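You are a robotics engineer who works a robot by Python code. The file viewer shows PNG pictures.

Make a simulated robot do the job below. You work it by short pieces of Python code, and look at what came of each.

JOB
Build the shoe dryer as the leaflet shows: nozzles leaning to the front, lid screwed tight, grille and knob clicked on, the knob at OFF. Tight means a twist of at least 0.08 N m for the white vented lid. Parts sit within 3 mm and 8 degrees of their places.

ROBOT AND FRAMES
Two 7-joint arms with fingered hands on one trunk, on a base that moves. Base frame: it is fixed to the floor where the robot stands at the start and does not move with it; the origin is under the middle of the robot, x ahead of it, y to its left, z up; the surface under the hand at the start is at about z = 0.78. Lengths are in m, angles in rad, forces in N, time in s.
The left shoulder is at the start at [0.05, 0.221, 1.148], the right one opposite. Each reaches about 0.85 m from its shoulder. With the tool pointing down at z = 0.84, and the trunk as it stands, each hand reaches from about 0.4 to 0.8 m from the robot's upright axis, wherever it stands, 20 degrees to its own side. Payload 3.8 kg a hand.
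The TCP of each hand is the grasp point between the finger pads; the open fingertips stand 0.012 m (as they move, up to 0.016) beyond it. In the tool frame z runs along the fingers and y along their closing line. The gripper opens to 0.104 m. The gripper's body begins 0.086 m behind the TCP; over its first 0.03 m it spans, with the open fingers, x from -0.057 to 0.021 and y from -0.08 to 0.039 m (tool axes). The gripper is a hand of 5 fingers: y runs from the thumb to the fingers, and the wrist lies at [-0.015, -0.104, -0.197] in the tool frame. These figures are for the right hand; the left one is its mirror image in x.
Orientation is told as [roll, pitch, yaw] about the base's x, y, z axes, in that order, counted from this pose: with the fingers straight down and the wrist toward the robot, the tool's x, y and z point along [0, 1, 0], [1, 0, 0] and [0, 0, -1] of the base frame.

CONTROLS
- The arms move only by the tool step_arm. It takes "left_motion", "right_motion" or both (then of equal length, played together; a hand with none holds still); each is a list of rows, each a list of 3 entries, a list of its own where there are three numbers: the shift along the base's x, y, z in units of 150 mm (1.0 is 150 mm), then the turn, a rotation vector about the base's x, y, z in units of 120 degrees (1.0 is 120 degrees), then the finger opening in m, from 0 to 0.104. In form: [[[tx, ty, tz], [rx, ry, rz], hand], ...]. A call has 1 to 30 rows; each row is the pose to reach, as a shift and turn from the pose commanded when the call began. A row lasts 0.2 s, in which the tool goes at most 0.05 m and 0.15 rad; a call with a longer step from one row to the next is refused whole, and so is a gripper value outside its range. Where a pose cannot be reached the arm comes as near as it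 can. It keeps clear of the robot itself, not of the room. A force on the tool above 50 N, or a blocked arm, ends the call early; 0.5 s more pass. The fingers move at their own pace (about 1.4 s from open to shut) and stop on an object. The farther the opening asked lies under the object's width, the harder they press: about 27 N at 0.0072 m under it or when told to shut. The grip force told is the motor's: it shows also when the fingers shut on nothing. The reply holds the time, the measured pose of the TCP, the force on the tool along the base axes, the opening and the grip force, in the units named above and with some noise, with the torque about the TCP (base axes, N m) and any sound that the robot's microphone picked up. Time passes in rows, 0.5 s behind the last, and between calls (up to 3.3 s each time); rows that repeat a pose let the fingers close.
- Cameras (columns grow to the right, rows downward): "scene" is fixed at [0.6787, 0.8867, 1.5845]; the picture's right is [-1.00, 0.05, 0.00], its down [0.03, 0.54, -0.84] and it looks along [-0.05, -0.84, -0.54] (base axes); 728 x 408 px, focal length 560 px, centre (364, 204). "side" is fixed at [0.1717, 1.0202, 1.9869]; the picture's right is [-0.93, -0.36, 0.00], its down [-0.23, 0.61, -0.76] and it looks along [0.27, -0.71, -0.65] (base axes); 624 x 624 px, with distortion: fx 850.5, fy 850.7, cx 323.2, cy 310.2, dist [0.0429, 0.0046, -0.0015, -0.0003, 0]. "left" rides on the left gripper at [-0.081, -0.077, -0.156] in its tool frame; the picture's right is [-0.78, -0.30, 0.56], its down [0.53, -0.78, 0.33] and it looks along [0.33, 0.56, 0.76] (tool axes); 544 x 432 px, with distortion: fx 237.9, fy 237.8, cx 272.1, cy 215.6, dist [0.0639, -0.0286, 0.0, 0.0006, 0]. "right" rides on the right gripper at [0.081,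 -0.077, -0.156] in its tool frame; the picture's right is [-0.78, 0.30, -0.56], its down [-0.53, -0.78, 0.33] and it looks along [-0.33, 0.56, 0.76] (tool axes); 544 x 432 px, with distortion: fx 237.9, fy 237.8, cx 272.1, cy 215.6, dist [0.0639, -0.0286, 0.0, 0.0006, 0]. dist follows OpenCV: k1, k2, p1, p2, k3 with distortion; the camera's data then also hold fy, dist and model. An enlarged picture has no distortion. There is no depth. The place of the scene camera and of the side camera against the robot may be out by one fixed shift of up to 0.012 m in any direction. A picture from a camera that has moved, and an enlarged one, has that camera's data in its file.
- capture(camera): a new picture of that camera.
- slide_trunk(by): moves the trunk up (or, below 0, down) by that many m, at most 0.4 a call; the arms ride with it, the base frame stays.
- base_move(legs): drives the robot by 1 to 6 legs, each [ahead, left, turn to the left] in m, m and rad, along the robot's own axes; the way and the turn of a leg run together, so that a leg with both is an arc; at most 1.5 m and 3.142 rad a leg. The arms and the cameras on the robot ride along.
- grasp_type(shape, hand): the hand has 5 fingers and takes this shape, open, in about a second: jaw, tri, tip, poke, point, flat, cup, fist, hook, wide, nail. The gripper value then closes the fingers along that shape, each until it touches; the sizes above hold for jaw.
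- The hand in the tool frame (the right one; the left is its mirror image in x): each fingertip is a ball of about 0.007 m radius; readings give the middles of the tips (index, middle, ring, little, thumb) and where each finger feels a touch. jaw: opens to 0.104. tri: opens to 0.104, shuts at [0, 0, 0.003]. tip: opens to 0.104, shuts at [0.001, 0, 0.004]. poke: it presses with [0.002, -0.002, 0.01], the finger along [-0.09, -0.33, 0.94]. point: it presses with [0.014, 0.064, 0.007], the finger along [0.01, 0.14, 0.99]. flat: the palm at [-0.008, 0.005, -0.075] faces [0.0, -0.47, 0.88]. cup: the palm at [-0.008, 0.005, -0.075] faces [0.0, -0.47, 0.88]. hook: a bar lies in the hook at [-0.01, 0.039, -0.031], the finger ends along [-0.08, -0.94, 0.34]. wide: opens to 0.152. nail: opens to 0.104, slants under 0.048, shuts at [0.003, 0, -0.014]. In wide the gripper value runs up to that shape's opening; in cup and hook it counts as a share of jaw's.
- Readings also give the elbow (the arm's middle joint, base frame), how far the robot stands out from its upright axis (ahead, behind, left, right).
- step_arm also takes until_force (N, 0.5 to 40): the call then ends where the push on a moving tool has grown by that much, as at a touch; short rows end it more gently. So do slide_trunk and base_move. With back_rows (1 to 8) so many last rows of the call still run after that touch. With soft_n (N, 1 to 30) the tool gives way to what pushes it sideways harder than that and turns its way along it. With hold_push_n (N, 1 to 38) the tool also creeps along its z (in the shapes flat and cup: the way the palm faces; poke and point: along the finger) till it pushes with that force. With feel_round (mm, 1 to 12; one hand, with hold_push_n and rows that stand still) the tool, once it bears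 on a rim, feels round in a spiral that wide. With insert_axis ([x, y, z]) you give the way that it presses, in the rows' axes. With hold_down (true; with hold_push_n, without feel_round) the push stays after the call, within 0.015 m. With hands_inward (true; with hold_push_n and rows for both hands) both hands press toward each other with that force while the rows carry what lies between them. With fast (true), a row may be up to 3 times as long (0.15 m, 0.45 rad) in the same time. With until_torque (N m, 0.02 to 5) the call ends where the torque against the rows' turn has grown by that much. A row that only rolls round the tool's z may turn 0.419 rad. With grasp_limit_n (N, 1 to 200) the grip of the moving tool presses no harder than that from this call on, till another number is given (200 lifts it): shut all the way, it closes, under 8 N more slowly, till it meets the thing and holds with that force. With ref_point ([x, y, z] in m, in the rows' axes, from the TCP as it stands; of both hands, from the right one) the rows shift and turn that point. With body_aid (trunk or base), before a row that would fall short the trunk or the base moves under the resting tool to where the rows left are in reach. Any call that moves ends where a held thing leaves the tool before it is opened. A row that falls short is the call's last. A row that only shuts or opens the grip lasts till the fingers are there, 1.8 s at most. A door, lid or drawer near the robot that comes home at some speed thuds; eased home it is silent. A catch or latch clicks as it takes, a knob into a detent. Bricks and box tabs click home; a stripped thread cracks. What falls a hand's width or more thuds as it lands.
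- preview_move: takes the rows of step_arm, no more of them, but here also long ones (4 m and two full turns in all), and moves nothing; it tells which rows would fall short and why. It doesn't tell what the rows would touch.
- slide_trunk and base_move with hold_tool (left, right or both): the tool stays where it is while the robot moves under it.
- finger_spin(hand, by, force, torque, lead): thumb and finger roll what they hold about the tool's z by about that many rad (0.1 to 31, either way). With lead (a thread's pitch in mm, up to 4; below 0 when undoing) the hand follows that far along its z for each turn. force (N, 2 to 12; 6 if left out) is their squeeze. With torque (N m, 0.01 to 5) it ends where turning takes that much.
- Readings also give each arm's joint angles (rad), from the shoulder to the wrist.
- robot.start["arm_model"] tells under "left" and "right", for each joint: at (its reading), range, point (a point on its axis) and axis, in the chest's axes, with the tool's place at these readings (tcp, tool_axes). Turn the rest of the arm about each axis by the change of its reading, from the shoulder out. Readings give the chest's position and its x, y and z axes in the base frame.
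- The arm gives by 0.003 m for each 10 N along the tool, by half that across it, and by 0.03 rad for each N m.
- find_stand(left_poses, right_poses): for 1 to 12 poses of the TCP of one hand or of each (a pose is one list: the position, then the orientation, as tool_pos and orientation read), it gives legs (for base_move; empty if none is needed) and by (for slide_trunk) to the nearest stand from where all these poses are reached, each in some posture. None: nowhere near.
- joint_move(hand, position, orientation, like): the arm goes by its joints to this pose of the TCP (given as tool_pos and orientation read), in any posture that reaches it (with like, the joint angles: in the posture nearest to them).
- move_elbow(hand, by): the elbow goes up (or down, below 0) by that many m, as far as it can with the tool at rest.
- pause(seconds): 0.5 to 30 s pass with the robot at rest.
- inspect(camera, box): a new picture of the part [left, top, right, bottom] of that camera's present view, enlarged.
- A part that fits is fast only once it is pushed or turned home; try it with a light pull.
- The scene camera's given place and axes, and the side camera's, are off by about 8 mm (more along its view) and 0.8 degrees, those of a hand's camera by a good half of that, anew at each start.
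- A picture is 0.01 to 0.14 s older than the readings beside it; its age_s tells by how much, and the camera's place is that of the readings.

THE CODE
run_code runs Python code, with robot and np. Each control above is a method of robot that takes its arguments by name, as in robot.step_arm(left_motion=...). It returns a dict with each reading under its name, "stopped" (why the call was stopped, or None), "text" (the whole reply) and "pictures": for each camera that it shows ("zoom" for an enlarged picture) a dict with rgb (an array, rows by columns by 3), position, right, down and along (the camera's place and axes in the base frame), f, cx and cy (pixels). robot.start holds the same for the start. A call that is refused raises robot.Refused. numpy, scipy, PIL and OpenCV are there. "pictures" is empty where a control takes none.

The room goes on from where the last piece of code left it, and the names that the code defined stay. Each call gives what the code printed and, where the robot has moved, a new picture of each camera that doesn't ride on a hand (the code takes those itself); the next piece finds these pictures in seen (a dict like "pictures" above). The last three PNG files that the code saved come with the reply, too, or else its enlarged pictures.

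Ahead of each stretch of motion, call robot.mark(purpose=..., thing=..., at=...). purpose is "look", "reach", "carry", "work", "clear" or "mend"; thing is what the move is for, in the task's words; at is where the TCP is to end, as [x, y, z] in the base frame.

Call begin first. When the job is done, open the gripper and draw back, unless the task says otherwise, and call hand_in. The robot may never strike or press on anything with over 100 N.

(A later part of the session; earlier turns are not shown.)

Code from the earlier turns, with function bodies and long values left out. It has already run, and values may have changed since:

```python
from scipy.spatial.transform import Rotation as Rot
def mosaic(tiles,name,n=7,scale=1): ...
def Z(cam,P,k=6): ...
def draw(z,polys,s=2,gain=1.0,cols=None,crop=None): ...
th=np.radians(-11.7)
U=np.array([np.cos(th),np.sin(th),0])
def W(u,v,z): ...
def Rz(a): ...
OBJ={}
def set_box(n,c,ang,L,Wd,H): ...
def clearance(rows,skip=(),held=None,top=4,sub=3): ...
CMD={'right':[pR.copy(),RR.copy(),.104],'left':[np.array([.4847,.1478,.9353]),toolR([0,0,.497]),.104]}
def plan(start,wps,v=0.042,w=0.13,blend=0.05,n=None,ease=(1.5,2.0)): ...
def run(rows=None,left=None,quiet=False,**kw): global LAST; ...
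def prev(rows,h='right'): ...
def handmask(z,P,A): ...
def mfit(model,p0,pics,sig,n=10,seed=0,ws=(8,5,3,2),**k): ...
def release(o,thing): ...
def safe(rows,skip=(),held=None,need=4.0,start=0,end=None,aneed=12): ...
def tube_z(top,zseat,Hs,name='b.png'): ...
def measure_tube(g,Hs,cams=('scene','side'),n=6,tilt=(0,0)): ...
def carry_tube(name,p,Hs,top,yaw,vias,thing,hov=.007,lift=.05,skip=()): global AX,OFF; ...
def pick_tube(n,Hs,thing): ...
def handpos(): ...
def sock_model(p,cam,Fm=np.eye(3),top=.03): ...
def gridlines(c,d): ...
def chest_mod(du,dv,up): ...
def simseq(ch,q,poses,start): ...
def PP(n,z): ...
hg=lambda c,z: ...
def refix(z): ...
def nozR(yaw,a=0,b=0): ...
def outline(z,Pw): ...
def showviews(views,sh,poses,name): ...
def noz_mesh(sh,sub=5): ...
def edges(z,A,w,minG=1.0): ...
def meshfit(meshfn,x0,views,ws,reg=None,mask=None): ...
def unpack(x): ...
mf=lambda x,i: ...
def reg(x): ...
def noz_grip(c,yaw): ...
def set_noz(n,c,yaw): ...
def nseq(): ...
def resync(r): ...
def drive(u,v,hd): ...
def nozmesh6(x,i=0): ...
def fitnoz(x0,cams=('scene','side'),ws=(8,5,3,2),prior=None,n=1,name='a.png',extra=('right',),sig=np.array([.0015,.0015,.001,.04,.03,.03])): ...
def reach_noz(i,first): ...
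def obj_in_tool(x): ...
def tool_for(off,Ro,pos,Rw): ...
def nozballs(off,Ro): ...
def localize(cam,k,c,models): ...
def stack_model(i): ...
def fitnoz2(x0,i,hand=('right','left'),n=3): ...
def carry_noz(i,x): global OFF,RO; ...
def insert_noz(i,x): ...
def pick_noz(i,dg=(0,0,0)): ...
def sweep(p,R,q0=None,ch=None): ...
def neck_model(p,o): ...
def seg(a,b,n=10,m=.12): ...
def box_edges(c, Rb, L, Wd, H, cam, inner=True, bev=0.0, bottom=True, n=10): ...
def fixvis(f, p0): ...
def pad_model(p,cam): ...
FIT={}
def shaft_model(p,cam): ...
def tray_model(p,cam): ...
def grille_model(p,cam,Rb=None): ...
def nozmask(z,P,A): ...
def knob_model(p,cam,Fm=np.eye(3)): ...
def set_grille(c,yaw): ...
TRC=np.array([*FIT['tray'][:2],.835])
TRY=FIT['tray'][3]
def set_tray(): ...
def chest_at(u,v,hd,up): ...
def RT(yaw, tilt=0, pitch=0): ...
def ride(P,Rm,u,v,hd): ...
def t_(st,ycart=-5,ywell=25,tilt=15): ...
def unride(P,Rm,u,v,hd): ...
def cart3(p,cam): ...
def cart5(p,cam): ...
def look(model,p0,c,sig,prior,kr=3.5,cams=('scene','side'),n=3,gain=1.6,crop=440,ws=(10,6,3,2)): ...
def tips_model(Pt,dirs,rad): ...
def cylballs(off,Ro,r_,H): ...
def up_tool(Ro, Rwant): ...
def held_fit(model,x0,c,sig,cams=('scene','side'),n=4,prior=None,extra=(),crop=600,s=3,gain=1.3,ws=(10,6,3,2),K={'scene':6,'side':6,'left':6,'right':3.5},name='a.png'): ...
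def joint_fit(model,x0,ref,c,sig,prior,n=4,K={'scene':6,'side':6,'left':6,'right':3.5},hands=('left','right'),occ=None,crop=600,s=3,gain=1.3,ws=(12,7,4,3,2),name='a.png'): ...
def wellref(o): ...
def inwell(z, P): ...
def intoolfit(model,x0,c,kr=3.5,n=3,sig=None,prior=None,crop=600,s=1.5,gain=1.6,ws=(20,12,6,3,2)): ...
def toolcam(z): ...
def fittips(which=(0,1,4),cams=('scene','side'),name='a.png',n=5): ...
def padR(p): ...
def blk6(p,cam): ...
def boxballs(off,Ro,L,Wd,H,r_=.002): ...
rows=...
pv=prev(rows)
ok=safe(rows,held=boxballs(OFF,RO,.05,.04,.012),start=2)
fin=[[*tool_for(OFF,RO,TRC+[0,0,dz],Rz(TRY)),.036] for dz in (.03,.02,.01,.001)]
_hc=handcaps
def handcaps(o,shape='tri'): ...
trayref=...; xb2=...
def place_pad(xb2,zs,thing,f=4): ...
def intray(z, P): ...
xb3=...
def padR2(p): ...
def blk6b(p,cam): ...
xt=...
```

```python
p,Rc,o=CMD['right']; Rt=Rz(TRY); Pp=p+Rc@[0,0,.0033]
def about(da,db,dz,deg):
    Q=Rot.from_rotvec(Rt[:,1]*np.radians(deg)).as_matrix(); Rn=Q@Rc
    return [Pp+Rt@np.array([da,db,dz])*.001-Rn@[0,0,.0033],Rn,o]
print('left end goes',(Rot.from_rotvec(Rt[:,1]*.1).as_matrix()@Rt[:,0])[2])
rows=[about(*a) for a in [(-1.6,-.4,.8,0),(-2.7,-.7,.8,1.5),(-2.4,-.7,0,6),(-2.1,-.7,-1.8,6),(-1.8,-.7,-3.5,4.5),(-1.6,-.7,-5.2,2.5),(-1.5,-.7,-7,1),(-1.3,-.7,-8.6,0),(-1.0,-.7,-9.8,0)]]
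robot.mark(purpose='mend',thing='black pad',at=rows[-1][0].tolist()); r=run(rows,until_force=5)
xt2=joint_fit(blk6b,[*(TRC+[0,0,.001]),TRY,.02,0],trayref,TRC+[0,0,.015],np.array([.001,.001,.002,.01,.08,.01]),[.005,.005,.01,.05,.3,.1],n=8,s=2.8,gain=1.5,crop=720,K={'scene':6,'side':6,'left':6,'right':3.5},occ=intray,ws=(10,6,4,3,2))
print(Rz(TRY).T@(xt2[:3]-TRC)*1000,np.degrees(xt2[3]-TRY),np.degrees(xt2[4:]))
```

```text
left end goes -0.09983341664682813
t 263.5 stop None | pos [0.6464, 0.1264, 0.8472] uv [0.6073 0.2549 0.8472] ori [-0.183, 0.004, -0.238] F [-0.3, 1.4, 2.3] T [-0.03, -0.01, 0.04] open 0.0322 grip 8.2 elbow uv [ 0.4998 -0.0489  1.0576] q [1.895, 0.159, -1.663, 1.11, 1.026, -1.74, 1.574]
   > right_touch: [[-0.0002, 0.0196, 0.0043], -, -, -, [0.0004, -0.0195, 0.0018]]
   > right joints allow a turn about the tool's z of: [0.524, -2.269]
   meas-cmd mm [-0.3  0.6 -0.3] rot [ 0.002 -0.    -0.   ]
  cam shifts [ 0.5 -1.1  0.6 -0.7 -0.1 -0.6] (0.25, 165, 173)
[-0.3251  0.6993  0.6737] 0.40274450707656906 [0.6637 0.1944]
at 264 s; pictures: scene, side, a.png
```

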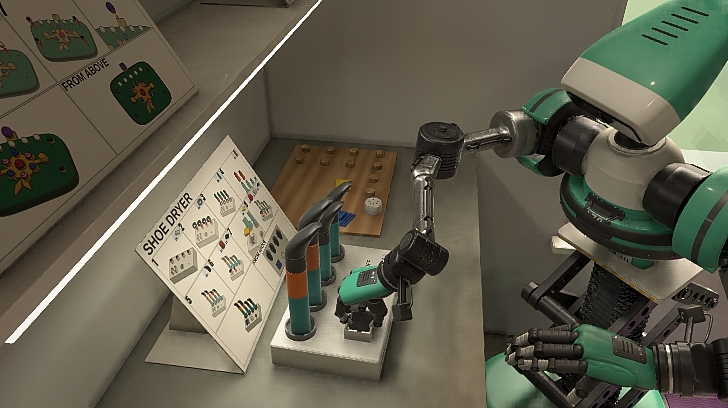

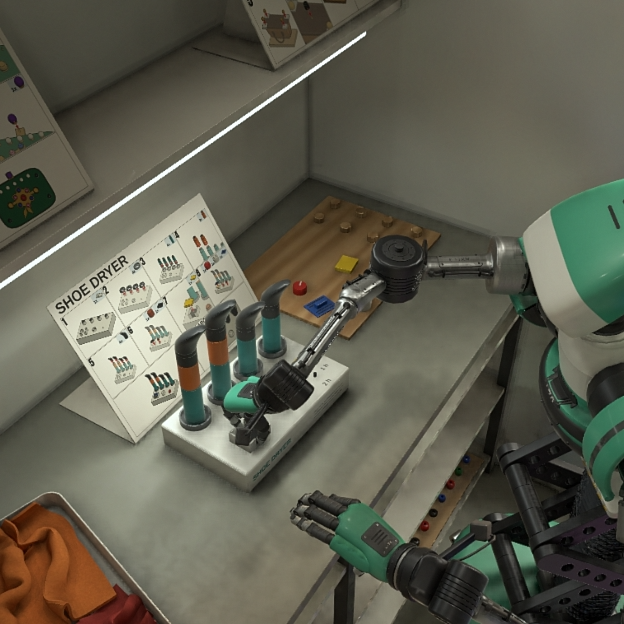

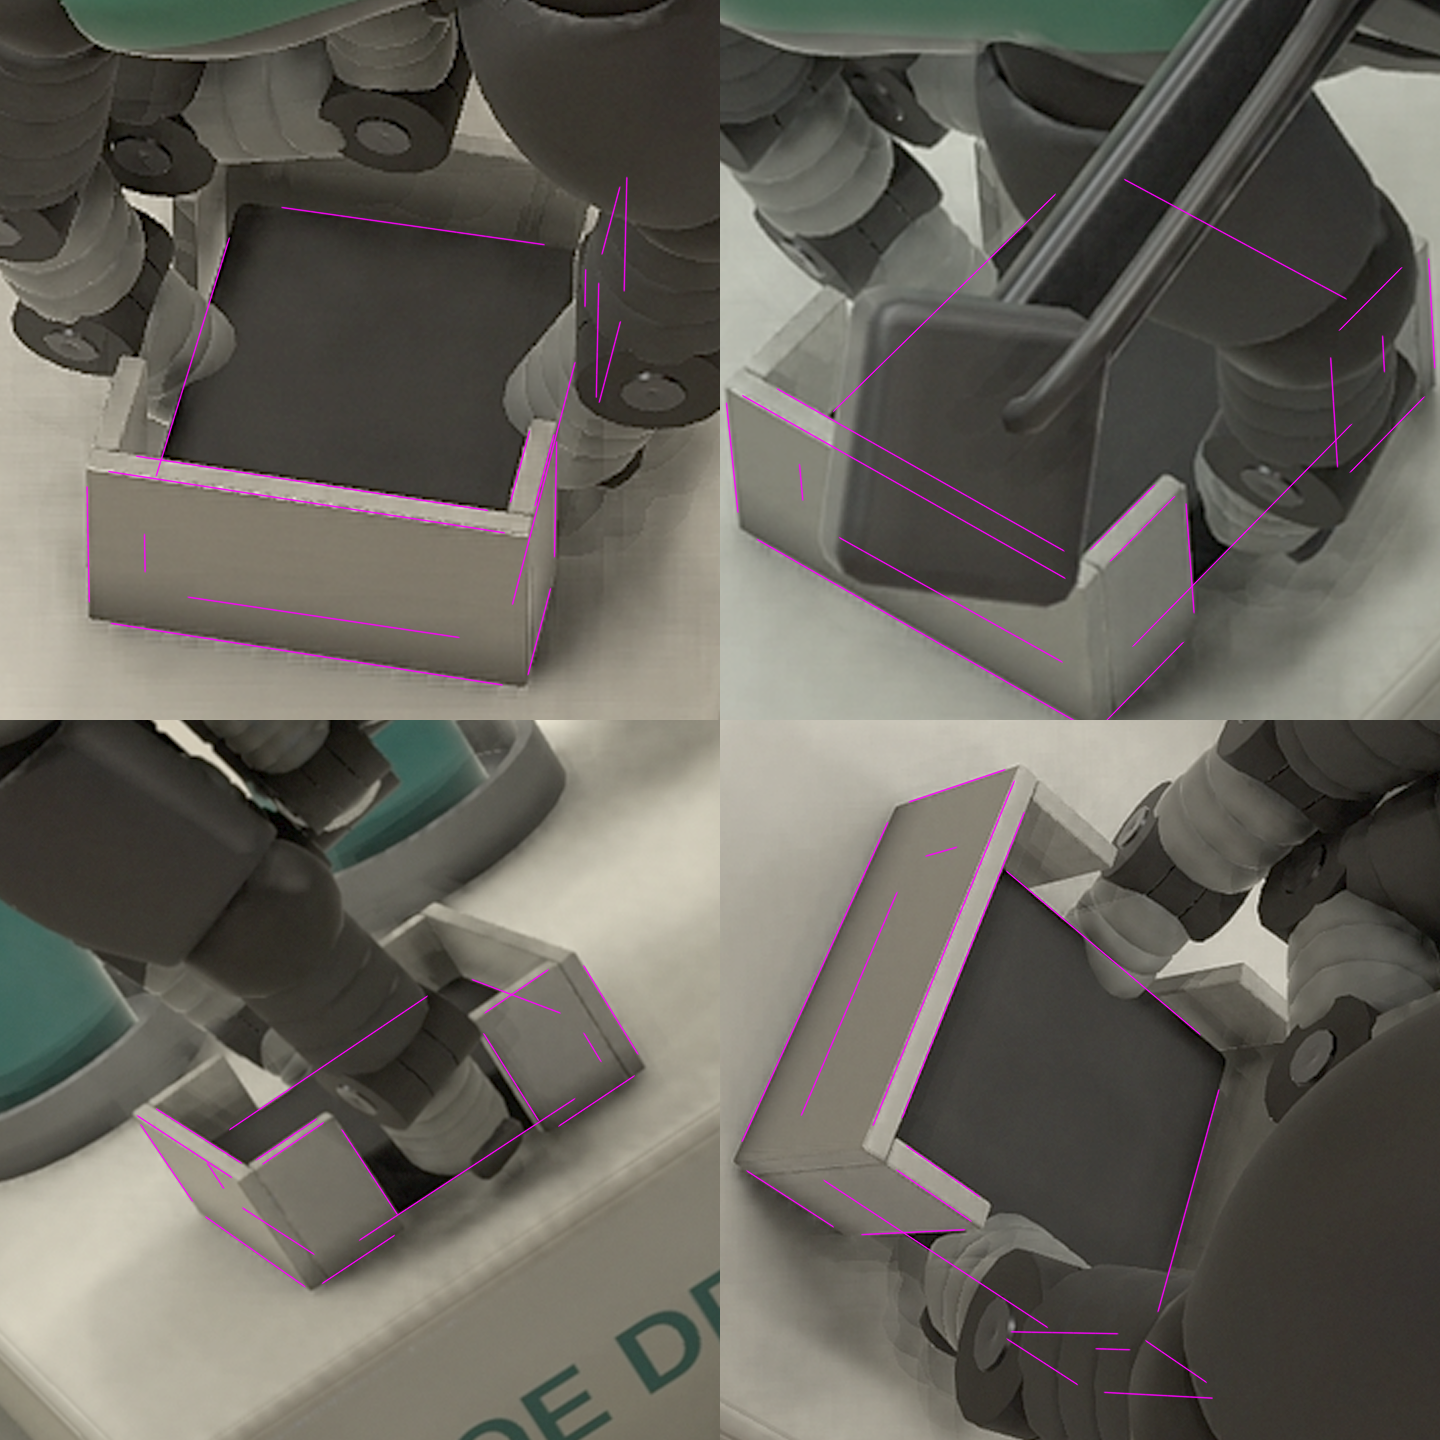

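```python
set_box('blk',TRC,TRY,.05,.04,.012)
p,Rc,o=CMD['right']; yy=np.degrees(FIT['yel'][3]-th)-90; Ry=RT(yy); gy=np.array([*FIT['yel'][:2],.802])
rows=plan([p,Rc,.055],[(p+[0,0,.05],None,None),(W(.58,.12,.915),None,None),(W(.58,-.08,.915),Ry,None),(gy+[0,0,.06]-.02*U,Ry,None),(gy+[0,0,.03],None,None)],blend=[.015,.06,.08,.03],ease=(3,3))
pv=prev(rows); print(pv); ok=safe(rows,start=2); print(ok,clearance(rows[:3]))
if ok and pv.startswith('every'):
    r=release(.055,'black pad')
    robot.mark(purpose='reach',thing='yellow pad',at=gy.tolist()); r=run(rows)
    def yel4(p,cam): return pad_model([*p[:4],*FIT['yel'][4:7]],cam)
    c=FIT['yel'][:3]+[0,0,.004]; NOZ4=True
    pics=[Z(k,c,6) for k in ('scene','side')]
    py,info,t=mfit(yel4,FIT['yel'][:4],pics,np.array([.001,.001,0,.01]),n=3,ws=(8,5,3,2),prior=[.005,.005,.0002,.1],mask=lambda z,P,A:handmask(z,P,A)&nozmask(z,P,A),crop=560,s=2,gain=1.4)
    print('fixed shift',(py[:3]-FIT['yel'][:3])*1000,np.degrees(py[3]-FIT['yel'][3]),info)
    z=toolcam(Z('right',c,3.5))
    ph,info,t2=mfit(yel4,py,[z],np.array([.001,.001,.001,.01]),n=4,ws=(25,12,6,3,2),mask=handmask,crop=560,s=1.5,gain=1.4)
    print('hand cam, cmd frame - fixed',(ph[:3]-py[:3])*1000,np.degrees(ph[3]-py[3]),info); mosaic(t+t2,'a.png',3)
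    dh=fittips(which=(0,4),name='b.png')
```

```text
every row is in reach
n 20 hand [('yel', 25.2, 17), ('tray', 31.1, 0), ('board', 31.5, 17), ('N3', 39.0, 3)] 
  arm0 ([('wall', 36, 16), ('N4', 113, 0), ('N3', 118, 0)], 'ikerr 0.0000 dmax 0.560', array([ 1.92,  2.02, -1.67,  1.91,  1.23, -0.98,  0.5 ]), array([ 0.362, -0.5  ,  1.034]), 89) 
  armP ([('wall', 37, 16), ('N4', 108, 3), ('N3', 118, 0)], 'ikerr 0.0000 dmax 0.560', array([ 1.51,  2.03, -1.41,  1.91,  1.33, -0.82,  0.56]), array([ 0.365, -0.496,  1.082]), 101)
True [('blk', np.float64(6.5), 0), ('tray', np.float64(7.0), 0), ('unit', np.float64(8.4), 0), ('ring1', np.float64(37.7), 0)]
t 265.2 stop None | pos [0.647, 0.1269, 0.8478] uv [0.6078 0.2555 0.8478] ori [-0.183, 0.004, -0.238] F [0.4, -0.1, 1.3] T [0.01, -0.12, 0.04] open 0.0588 grip 8.0 elbow uv [ 0.4998 -0.0489  1.0576] q [1.894, 0.159, -1.662, 1.108, 1.026, -1.738, 1.573]
   > left_mean force: [0.0, -0.01, 0.01]
   > right_mean force: [-0.08, 0.35, 1.68]
   > right_touch: [[0.0032, 0.0418, 0.0123], -, -, -, -]
   > right joints allow a turn about the tool's z of: [0.524, -2.269]
   meas-cmd mm [0.3 1.1 0.3] rot [ 0.002 -0.    -0.   ]
   resynced right
t 265.9 stop stopped in row 1 (right hand): the held thing left the tool; the commanded pose is now the measured one | pos [0.647, 0.1272, 0.848] uv [0.6078 0.2558 0.848 ] ori [-0.183, 0.004, -0.238] F [-1.1, -0.1, 0.5] T [-0.01, 0.0, 0.0] open 0.0544 grip 0.0 elbow uv [ 0.4998 -0.0489  1.0576] q [1.894, 0.159, -1.66, 1.108, 1.025, -1.74, 1.571]
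   > right_touch: [[0.0027, 0.0385, 0.0114], -, -, -, -]
   > right joints allow a turn about the tool's z of: [0.524, -2.269]
   > stopped in row 1 (right hand): the held thing left the tool; the commanded pose is now the measured one
   meas-cmd mm [0. 0. 0.] rot [0. 0. 0.]
fixed shift [-0.0026 -0.0347 -0.0004] -0.13202899769412288 (0.21, 63, 65)
numpy/_core/fromnumeric.py:3860: RuntimeWarning: Mean of empty slice.
  return _methods._mean(a, axis=axis, dtype=dtype,
numpy/_core/_methods.py:144: RuntimeWarning: invalid value encountered in scalar divide
  ret = ret.dtype.type(ret / rcount)
hand cam, cmd frame - fixed [0. 0. 0.] 0.0 (nan, 0, 0)
hand true - cmd mm [-0.0825 -1.3073 -0.7152 -0.2099] (0.47, 55, 70)
at 266 s; pictures: scene, side, a.png, b.png
```

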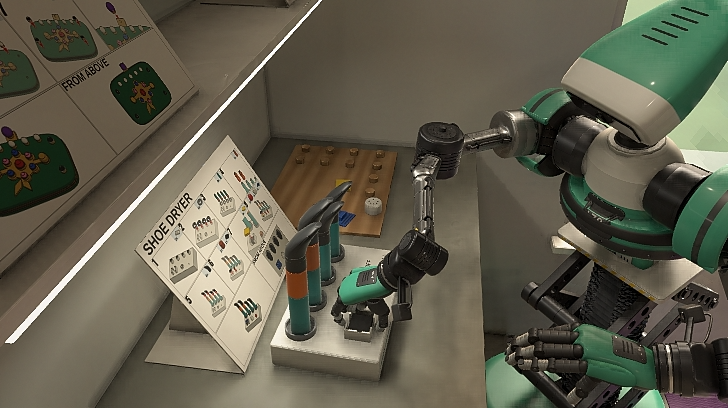

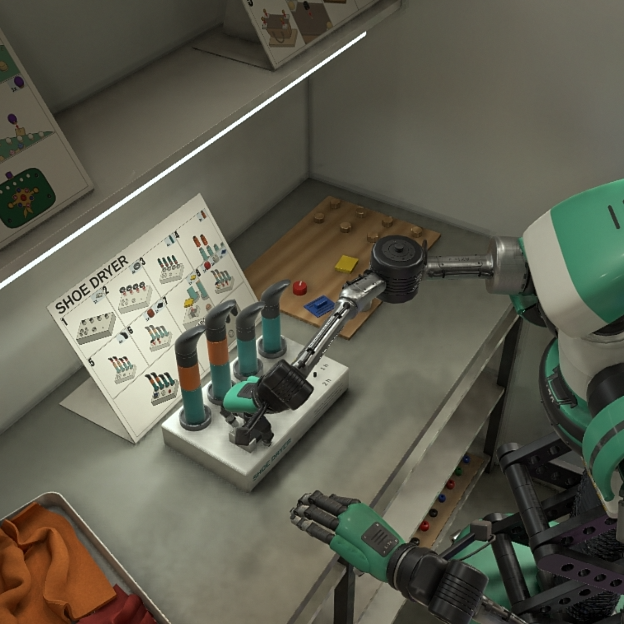

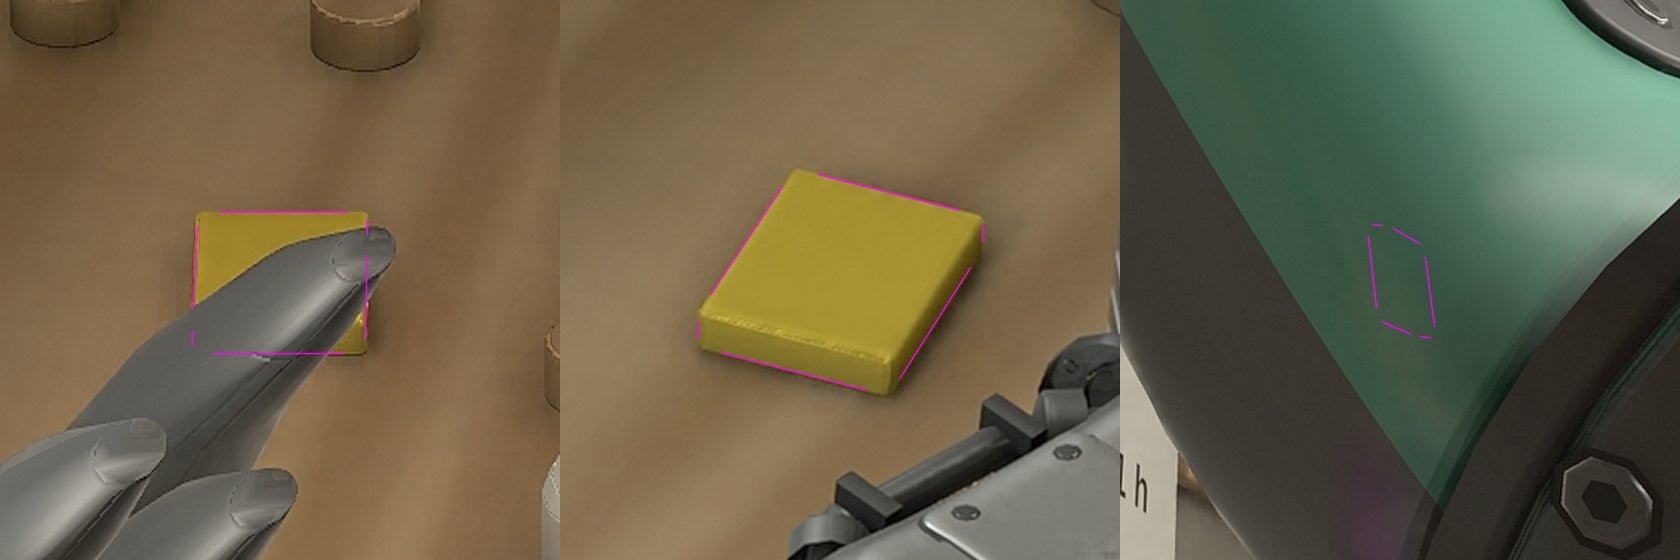

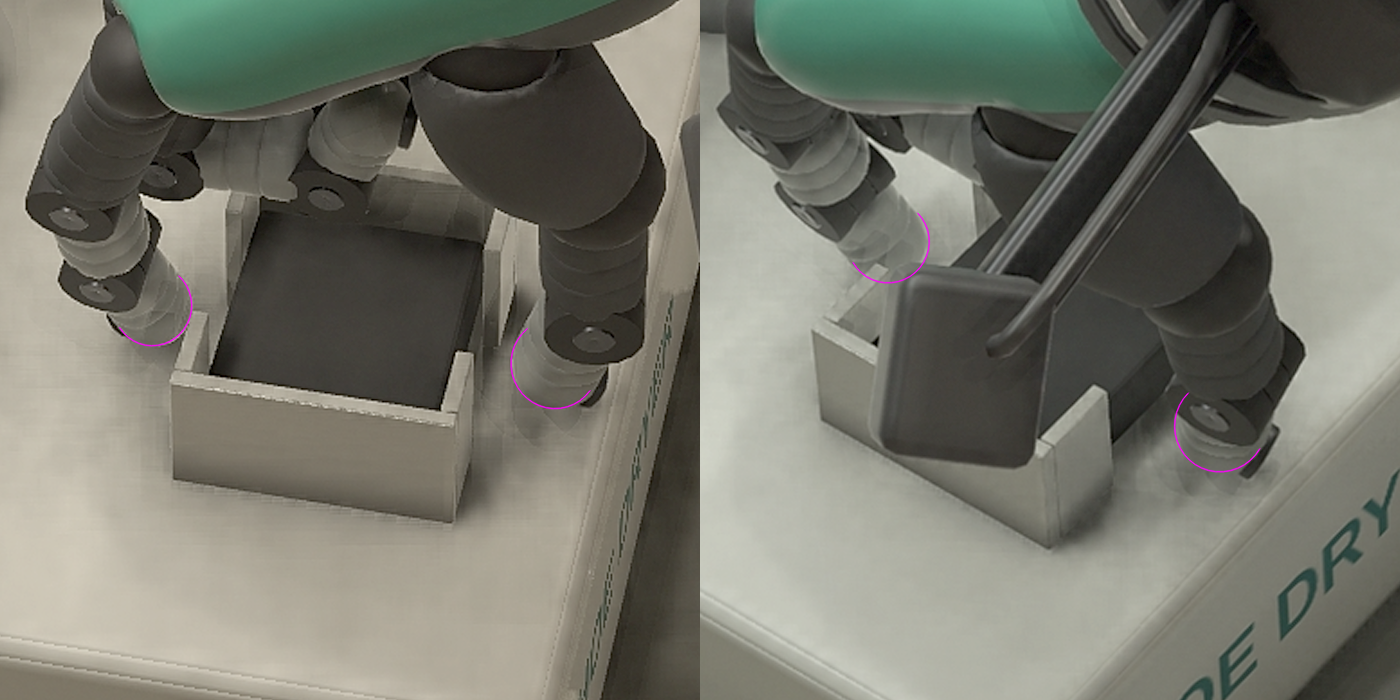

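```python
CMD['right'][0]=CMD['right'][0]+dh*.6
p,Rc,o=CMD['right']
rows=plan([p,Rc,.055],[(p+[0,0,.05],None,None),(W(.58,.12,.915),None,None),(W(.58,-.08,.915),Ry,None),(gy+[0,0,.06]-.02*U,Ry,None),(gy+[0,0,.03],None,None)],blend=[.015,.06,.08,.03],ease=(3,3))
pv=prev(rows); print(pv); ok=safe(rows,start=2); print(ok,clearance(rows[:3]))
if ok and pv.startswith('every'):
    robot.mark(purpose='reach',thing='yellow pad',at=gy.tolist()); r=run(rows)
    if r['stopped'] is None:
        c=FIT['yel'][:3]+[0,0,.004]
        pics=[Z(k,c,6) for k in ('scene','side')]
        py,info,t=mfit(yel4,FIT['yel'][:4],pics,np.array([.001,.001,0,.01]),n=3,ws=(8,5,3,2),prior=[.005,.005,.0002,.1],mask=lambda z,P,A:handmask(z,P,A)&nozmask(z,P,A),crop=560,s=2,gain=1.4)
        print('fixed shift',(py[:3]-FIT['yel'][:3])*1000,np.degrees(py[3]-FIT['yel'][3]),info)
        z=toolcam(Z('right',c,3.5))
        ph,info,t2=mfit(yel4,py,[z],np.array([.001,.001,.001,.01]),n=4,ws=(25,12,6,3,2),mask=handmask,crop=560,s=1.5,gain=1.4)
        print('hand cam, cmd frame - fixed',(ph[:3]-py[:3])*1000,np.degrees(ph[3]-py[3]),info); mosaic(t+t2,'a.png',3)
        dh=fittips(which=(0,4),name='b.png')
```

```text
every row is in reach
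n 20 hand [('yel', 25.2, 17), ('tray', 31.2, 0), ('board', 31.5, 17), ('N3', 39.0, 3)] 
  arm0 ([('wall', 37, 16), ('N4', 113, 0), ('N3', 118, 0)], 'ikerr 0.0000 dmax 0.560', array([ 2.01,  2.02, -1.72,  1.91,  1.21, -1.01,  0.49]), array([ 0.362, -0.499,  1.024]), 86) 
  armP ([('wall', 37, 16), ('N4', 108, 3), ('N3', 118, 0)], 'ikerr 0.0000 dmax 0.560', array([ 1.51,  2.03, -1.41,  1.91,  1.33, -0.82,  0.56]), array([ 0.365, -0.496,  1.082]), 101)
True [('blk', np.float64(6.7), 0), ('tray', np.float64(7.4), 0), ('unit', np.float64(8.5), 0), ('ring1', np.float64(37.5), 0)]
t 270.4 stop None | pos [0.6744, -0.4563, 0.8309] uv [ 0.7529 -0.3101  0.8309] ori [0.003, 0.0, -0.032] F [-0.9, 0.1, 0.0] T [-0.04, 0.02, -0.04] open 0.0553 grip 0.2 elbow uv [ 0.3632 -0.4944  0.9988] q [2.211, 2.046, -1.85, 1.908, 1.162, -1.086, 0.454]
   > right joints allow a turn about the tool's z of: [2.793, -2.967]
   meas-cmd mm [ 1.  -0.5 -1.1] rot [ 0.003 -0.    -0.003]
fixed shift [ 0.0391 -0.0333 -0.007 ] -0.002073894199301293 (0.09, 63, 65)
hand cam, cmd frame - fixed [ 4.0094 -5.0606 -7.5947] -0.07502273906482304 (0.21, 34, 40)
hand true - cmd mm [ 0.5657  0.4626 -0.4847 -0.1933] (0.29, 75, 88)
at 270 s; pictures: scene, side, a.png, b.png
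```

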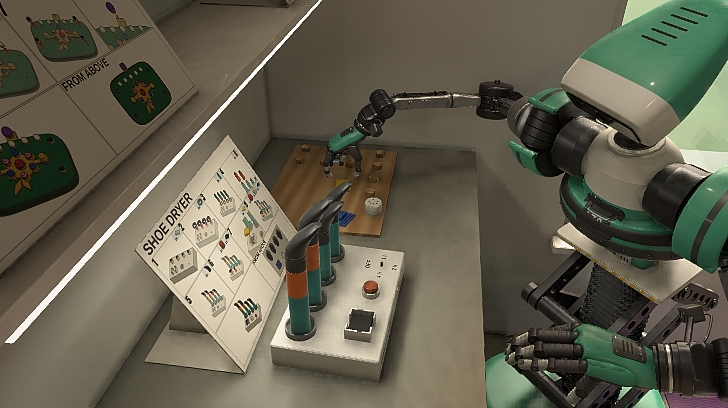

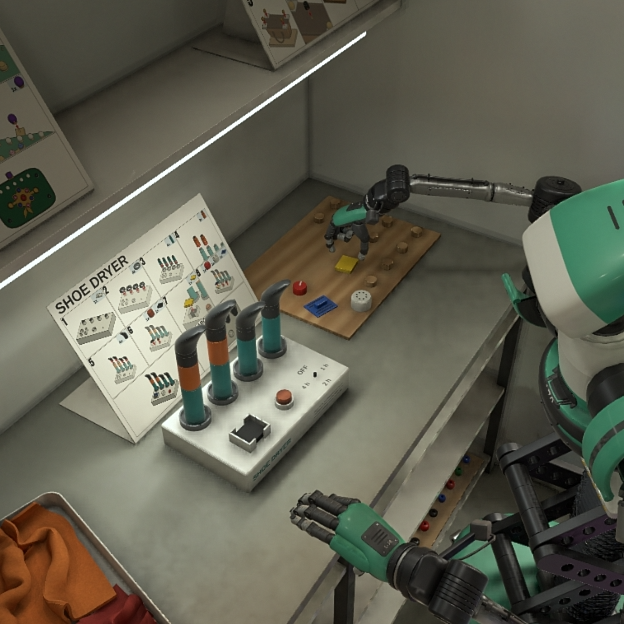

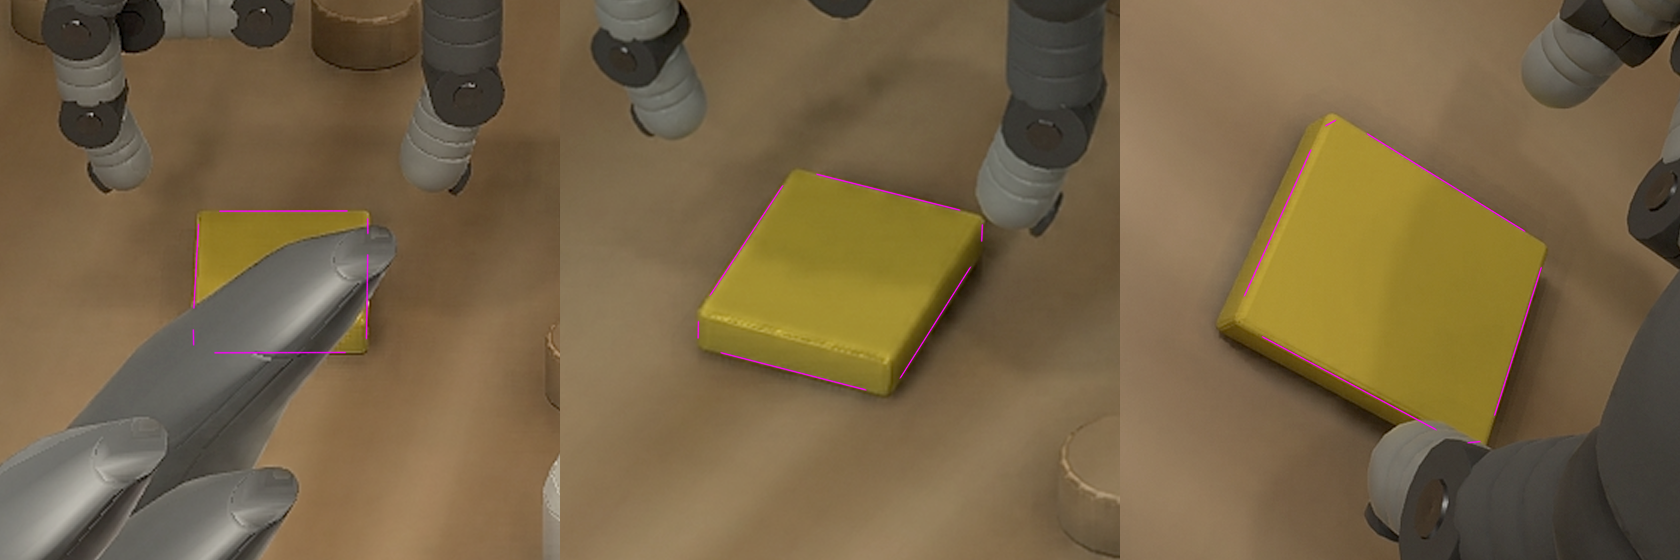

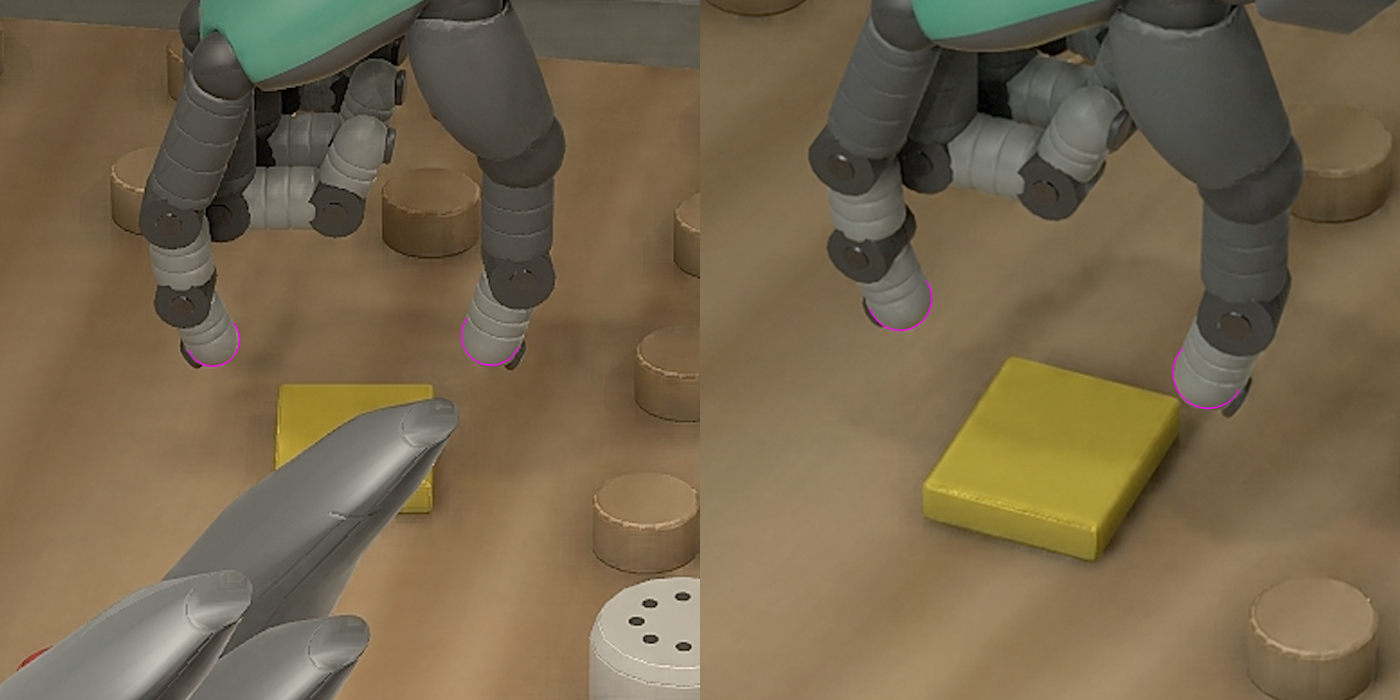

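```python
g=np.array([*py[:2],.8027])-np.array([dh[0],dh[1],0])
rows=plan(CMD['right'],[(g,Ry,.052)],v=.008,ease=(1,2))
robot.mark(purpose='reach',thing='yellow pad',at=g.tolist())
r=run(rows,until_force=3); print(r['right_fingertips'])
p,Rc,o=CMD['right']
r=run([[p,Rc,.025]],grasp_limit_n=7); print(r['right_fingertips'])
def yel6(p,cam): return box_edges(p[:3],padR2(p),*FIT['yel'][4:7],cam,inner=False)
pics=[Z(k,c,6) for k in ('scene','side')]
xy_,info,t=mfit(yel6,[*py,0,0],pics,np.array([.001,.001,.0005,.01,.02,.02]),n=4,ws=(8,5,3,2),prior=[.005,.005,.001,.1,.1,.1],mask=lambda z,P,A:handmask(z,P,A)&nozmask(z,P,A),crop=640,s=2.6,gain=1.4)
print((xy_[:3]-py[:3])*1000,np.degrees(xy_[3]-py[3]),xy_[4:],info)
z=toolcam(Z('right',c,3.5)); t.append(draw(z,yel6(xy_,z['position']),s=1.6,gain=1.4,crop=(c,640))); mosaic(t,'a.png',3)
```

```text
t 272.0 stop None | pos [0.673, -0.4578, 0.8023] uv [ 0.7519 -0.3118  0.8023] ori [0.003, 0.0, -0.032] F [0.2, 0.2, 0.1] T [-0.01, -0.01, -0.01] open 0.053 grip 0.0 elbow uv [ 0.36   -0.4988  0.9997] q [2.18, 2.051, -1.909, 1.904, 1.131, -1.0, 0.482]
   > right joints allow a turn about the tool's z of: [2.793, -2.967]
   meas-cmd mm [ 0.1 -1.5 -0.4] rot [ 0.003 -0.    -0.003]
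[[0.0002, 0.0328, 0.0042], [-0.009, -0.0041, -0.0472], [-0.0248, -0.0069, -0.0554], [-0.036, -0.0074, -0.0631], [0.0004, -0.034, 0.0027]]
t 273.1 stop None | pos [0.673, -0.4578, 0.8025] uv [ 0.7519 -0.3118  0.8025] ori [0.003, -0.002, -0.032] F [-1.1, 0.1, 0.1] T [-0.02, 0.03, 0.01] open 0.0371 grip 7.0 elbow uv [ 0.36   -0.4988  0.9997] q [2.18, 2.051, -1.909, 1.904, 1.131, -1.0, 0.482]
   > left_mean force: [0.05, -0.25, 0.16]
   > right_mean force: [0.26, 0.26, 0.44]
   > right_touch: [[0.0004, 0.0194, 0.0041], -, -, -, [0.0006, -0.0208, 0.0026]]
   > right joints allow a turn about the tool's z of: [2.793, -2.967]
   meas-cmd mm [ 0.1 -1.5 -0.2] rot [ 0.003 -0.002 -0.003]
[[0.0006, 0.0242, 0.0037], [-0.0091, -0.0043, -0.0519], [-0.0252, -0.007, -0.0592], [-0.0356, -0.0066, -0.0642], [0.0002, -0.0255, 0.0031]]
[-1.4268  0.8325  0.5372] 1.2911295880017082 [0.0069 0.0035] (0.18, 53, 57)
at 273 s; pictures: scene, side, a.png
```

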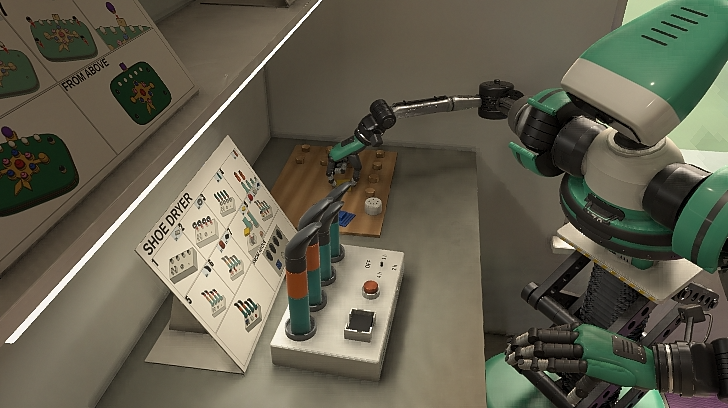

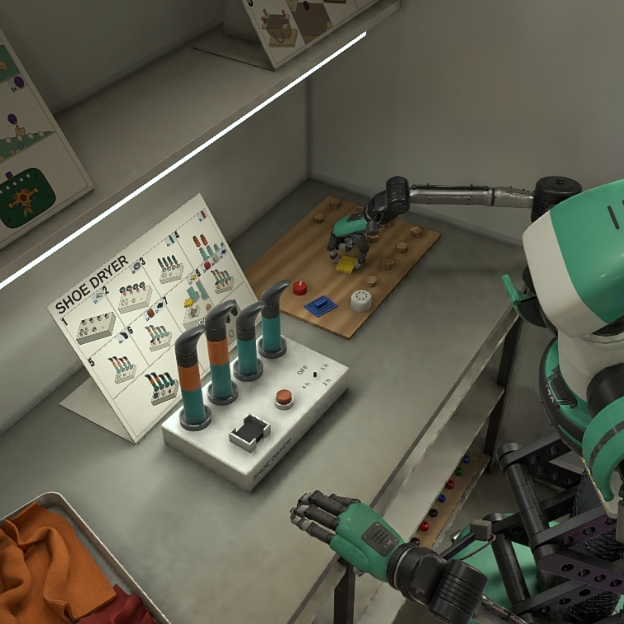

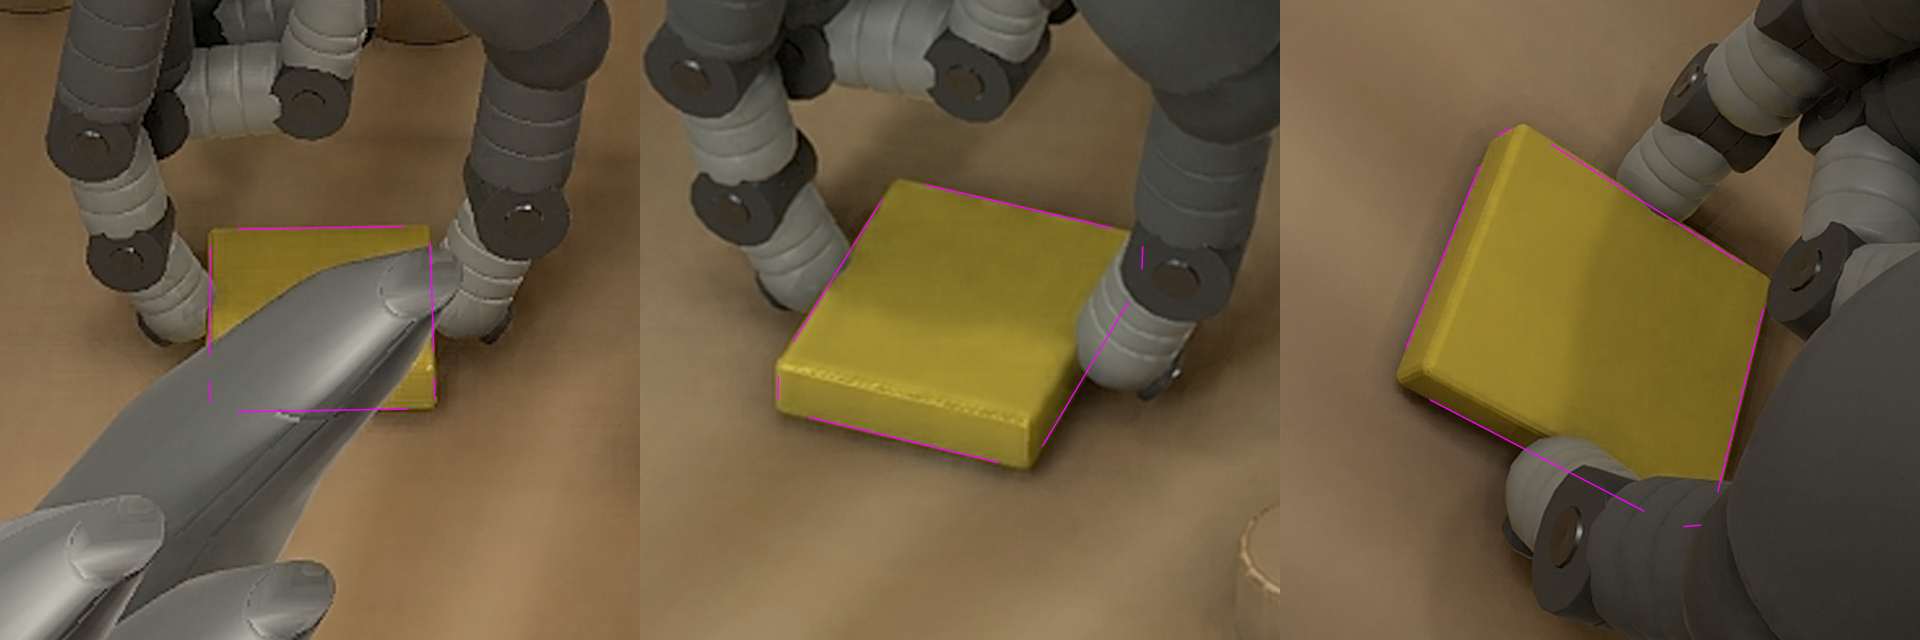

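```python
p,Rc,o=CMD['right']
OFF=Rc.T@(xy_[:3]-p); RO=Rc.T@padR2(xy_); print(OFF*1000)
OBJ.pop('yel',None)
H1,R1=tool_for(OFF,RO,TRC+[0,0,.0285],Rz(TRY))
rows=plan(CMD['right'],[(p+[0,0,.06],None,None),(W(.58,-.08,.915),Rz(np.radians(12))@R1,None),(H1+[0,0,.03]-.015*U,R1,None),(H1+[0,0,.008],None,None),(H1,None,None)],blend=[.03,.10,.03,.004],ease=(3,5),v=.04)
pv=prev(rows); print(pv); ok=safe(rows,held=boxballs(OFF,RO,.05,.04,.009),start=2); print(ok)
KK={'scene':6,'side':6,'left':6,'right':3}
if ok and pv.startswith('every'):
    robot.mark(purpose='carry',thing='yellow pad',at=(H1-[0,0,.016]).tolist()); r=run(rows); print(r['right_fingertips'])
    xy2=joint_fit(yel6,[*(TRC+[0,0,.0275]),TRY,0,0],trayref,TRC+[0,0,.022],np.array([.0015,.0015,.0015,.02,.02,.02]),[.01,.01,.01,.2,.2,.2],n=8,s=2.4,gain=1.2,crop=720,K=KK,ws=(9,6,4,3,2))
    print(Rz(TRY).T@(xy2[:3]-TRC)*1000,np.degrees(xy2[3]-TRY),np.degrees(xy2[4:]))
```

```text
[ 1.2694 -0.8988 11.1906]
every row is in reach
n 22 hand [('tray', 6.0, 19), ('blk', 16.5, 19), ('unit', 28.7, 19), ('N4', 37.1, 11)] 
  arm0 ([('wall', 44, 1), ('N4', 116, 21), ('N3', 122, 21)], 'ikerr 0.0000 dmax 0.530', array([ 2.03,  0.27, -1.76,  1.3 ,  1.14, -1.62,  1.76]), array([ 0.514, -0.081,  1.091]), 102) 
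  armP ([('wall', 42, 3), ('N4', 99, 20), ('N3', 111, 21)], 'ikerr 0.0000 dmax 0.530', array([ 1.73,  0.27, -1.33,  1.3 ,  0.75, -1.83,  1.61]), array([ 0.516, -0.077,  1.019]), 77)
True
t 278.0 stop None | pos [0.6485, 0.1259, 0.875] uv [0.6095 0.2548 0.875 ] ori [-0.004, -0.002, -0.265] F [-0.5, 0.1, -0.3] T [-0.01, 0.01, -0.01] open 0.0363 grip 7.2 elbow uv [ 0.5106 -0.0834  1.0952] q [2.021, 0.279, -1.761, 1.3, 1.145, -1.614, 1.761]
   > right_touch: [[-0.0002, 0.0196, 0.0039], -, -, -, [0.0002, -0.0211, 0.0031]]
   > right joints allow a turn about the tool's z of: [0.873, -2.618]
   meas-cmd mm [0.6 0.2 0.3] rot [0.003 0.001 0.003]
[[0.0007, 0.0246, 0.0039], [-0.0093, -0.003, -0.0596], [-0.0254, -0.0052, -0.0646], [-0.0375, -0.0061, -0.0707], [0.0002, -0.0255, 0.0031]]
  cam shifts [-0.2 -0.7  0.8 -0.9 -0.3 -0.5] (0.28, 241, 271)
[-0.6253 -0.6726 28.8   ] -1.3492947815304253 [-0.8642 -0.9775]
at 278 s; pictures: scene, side, a.png
```

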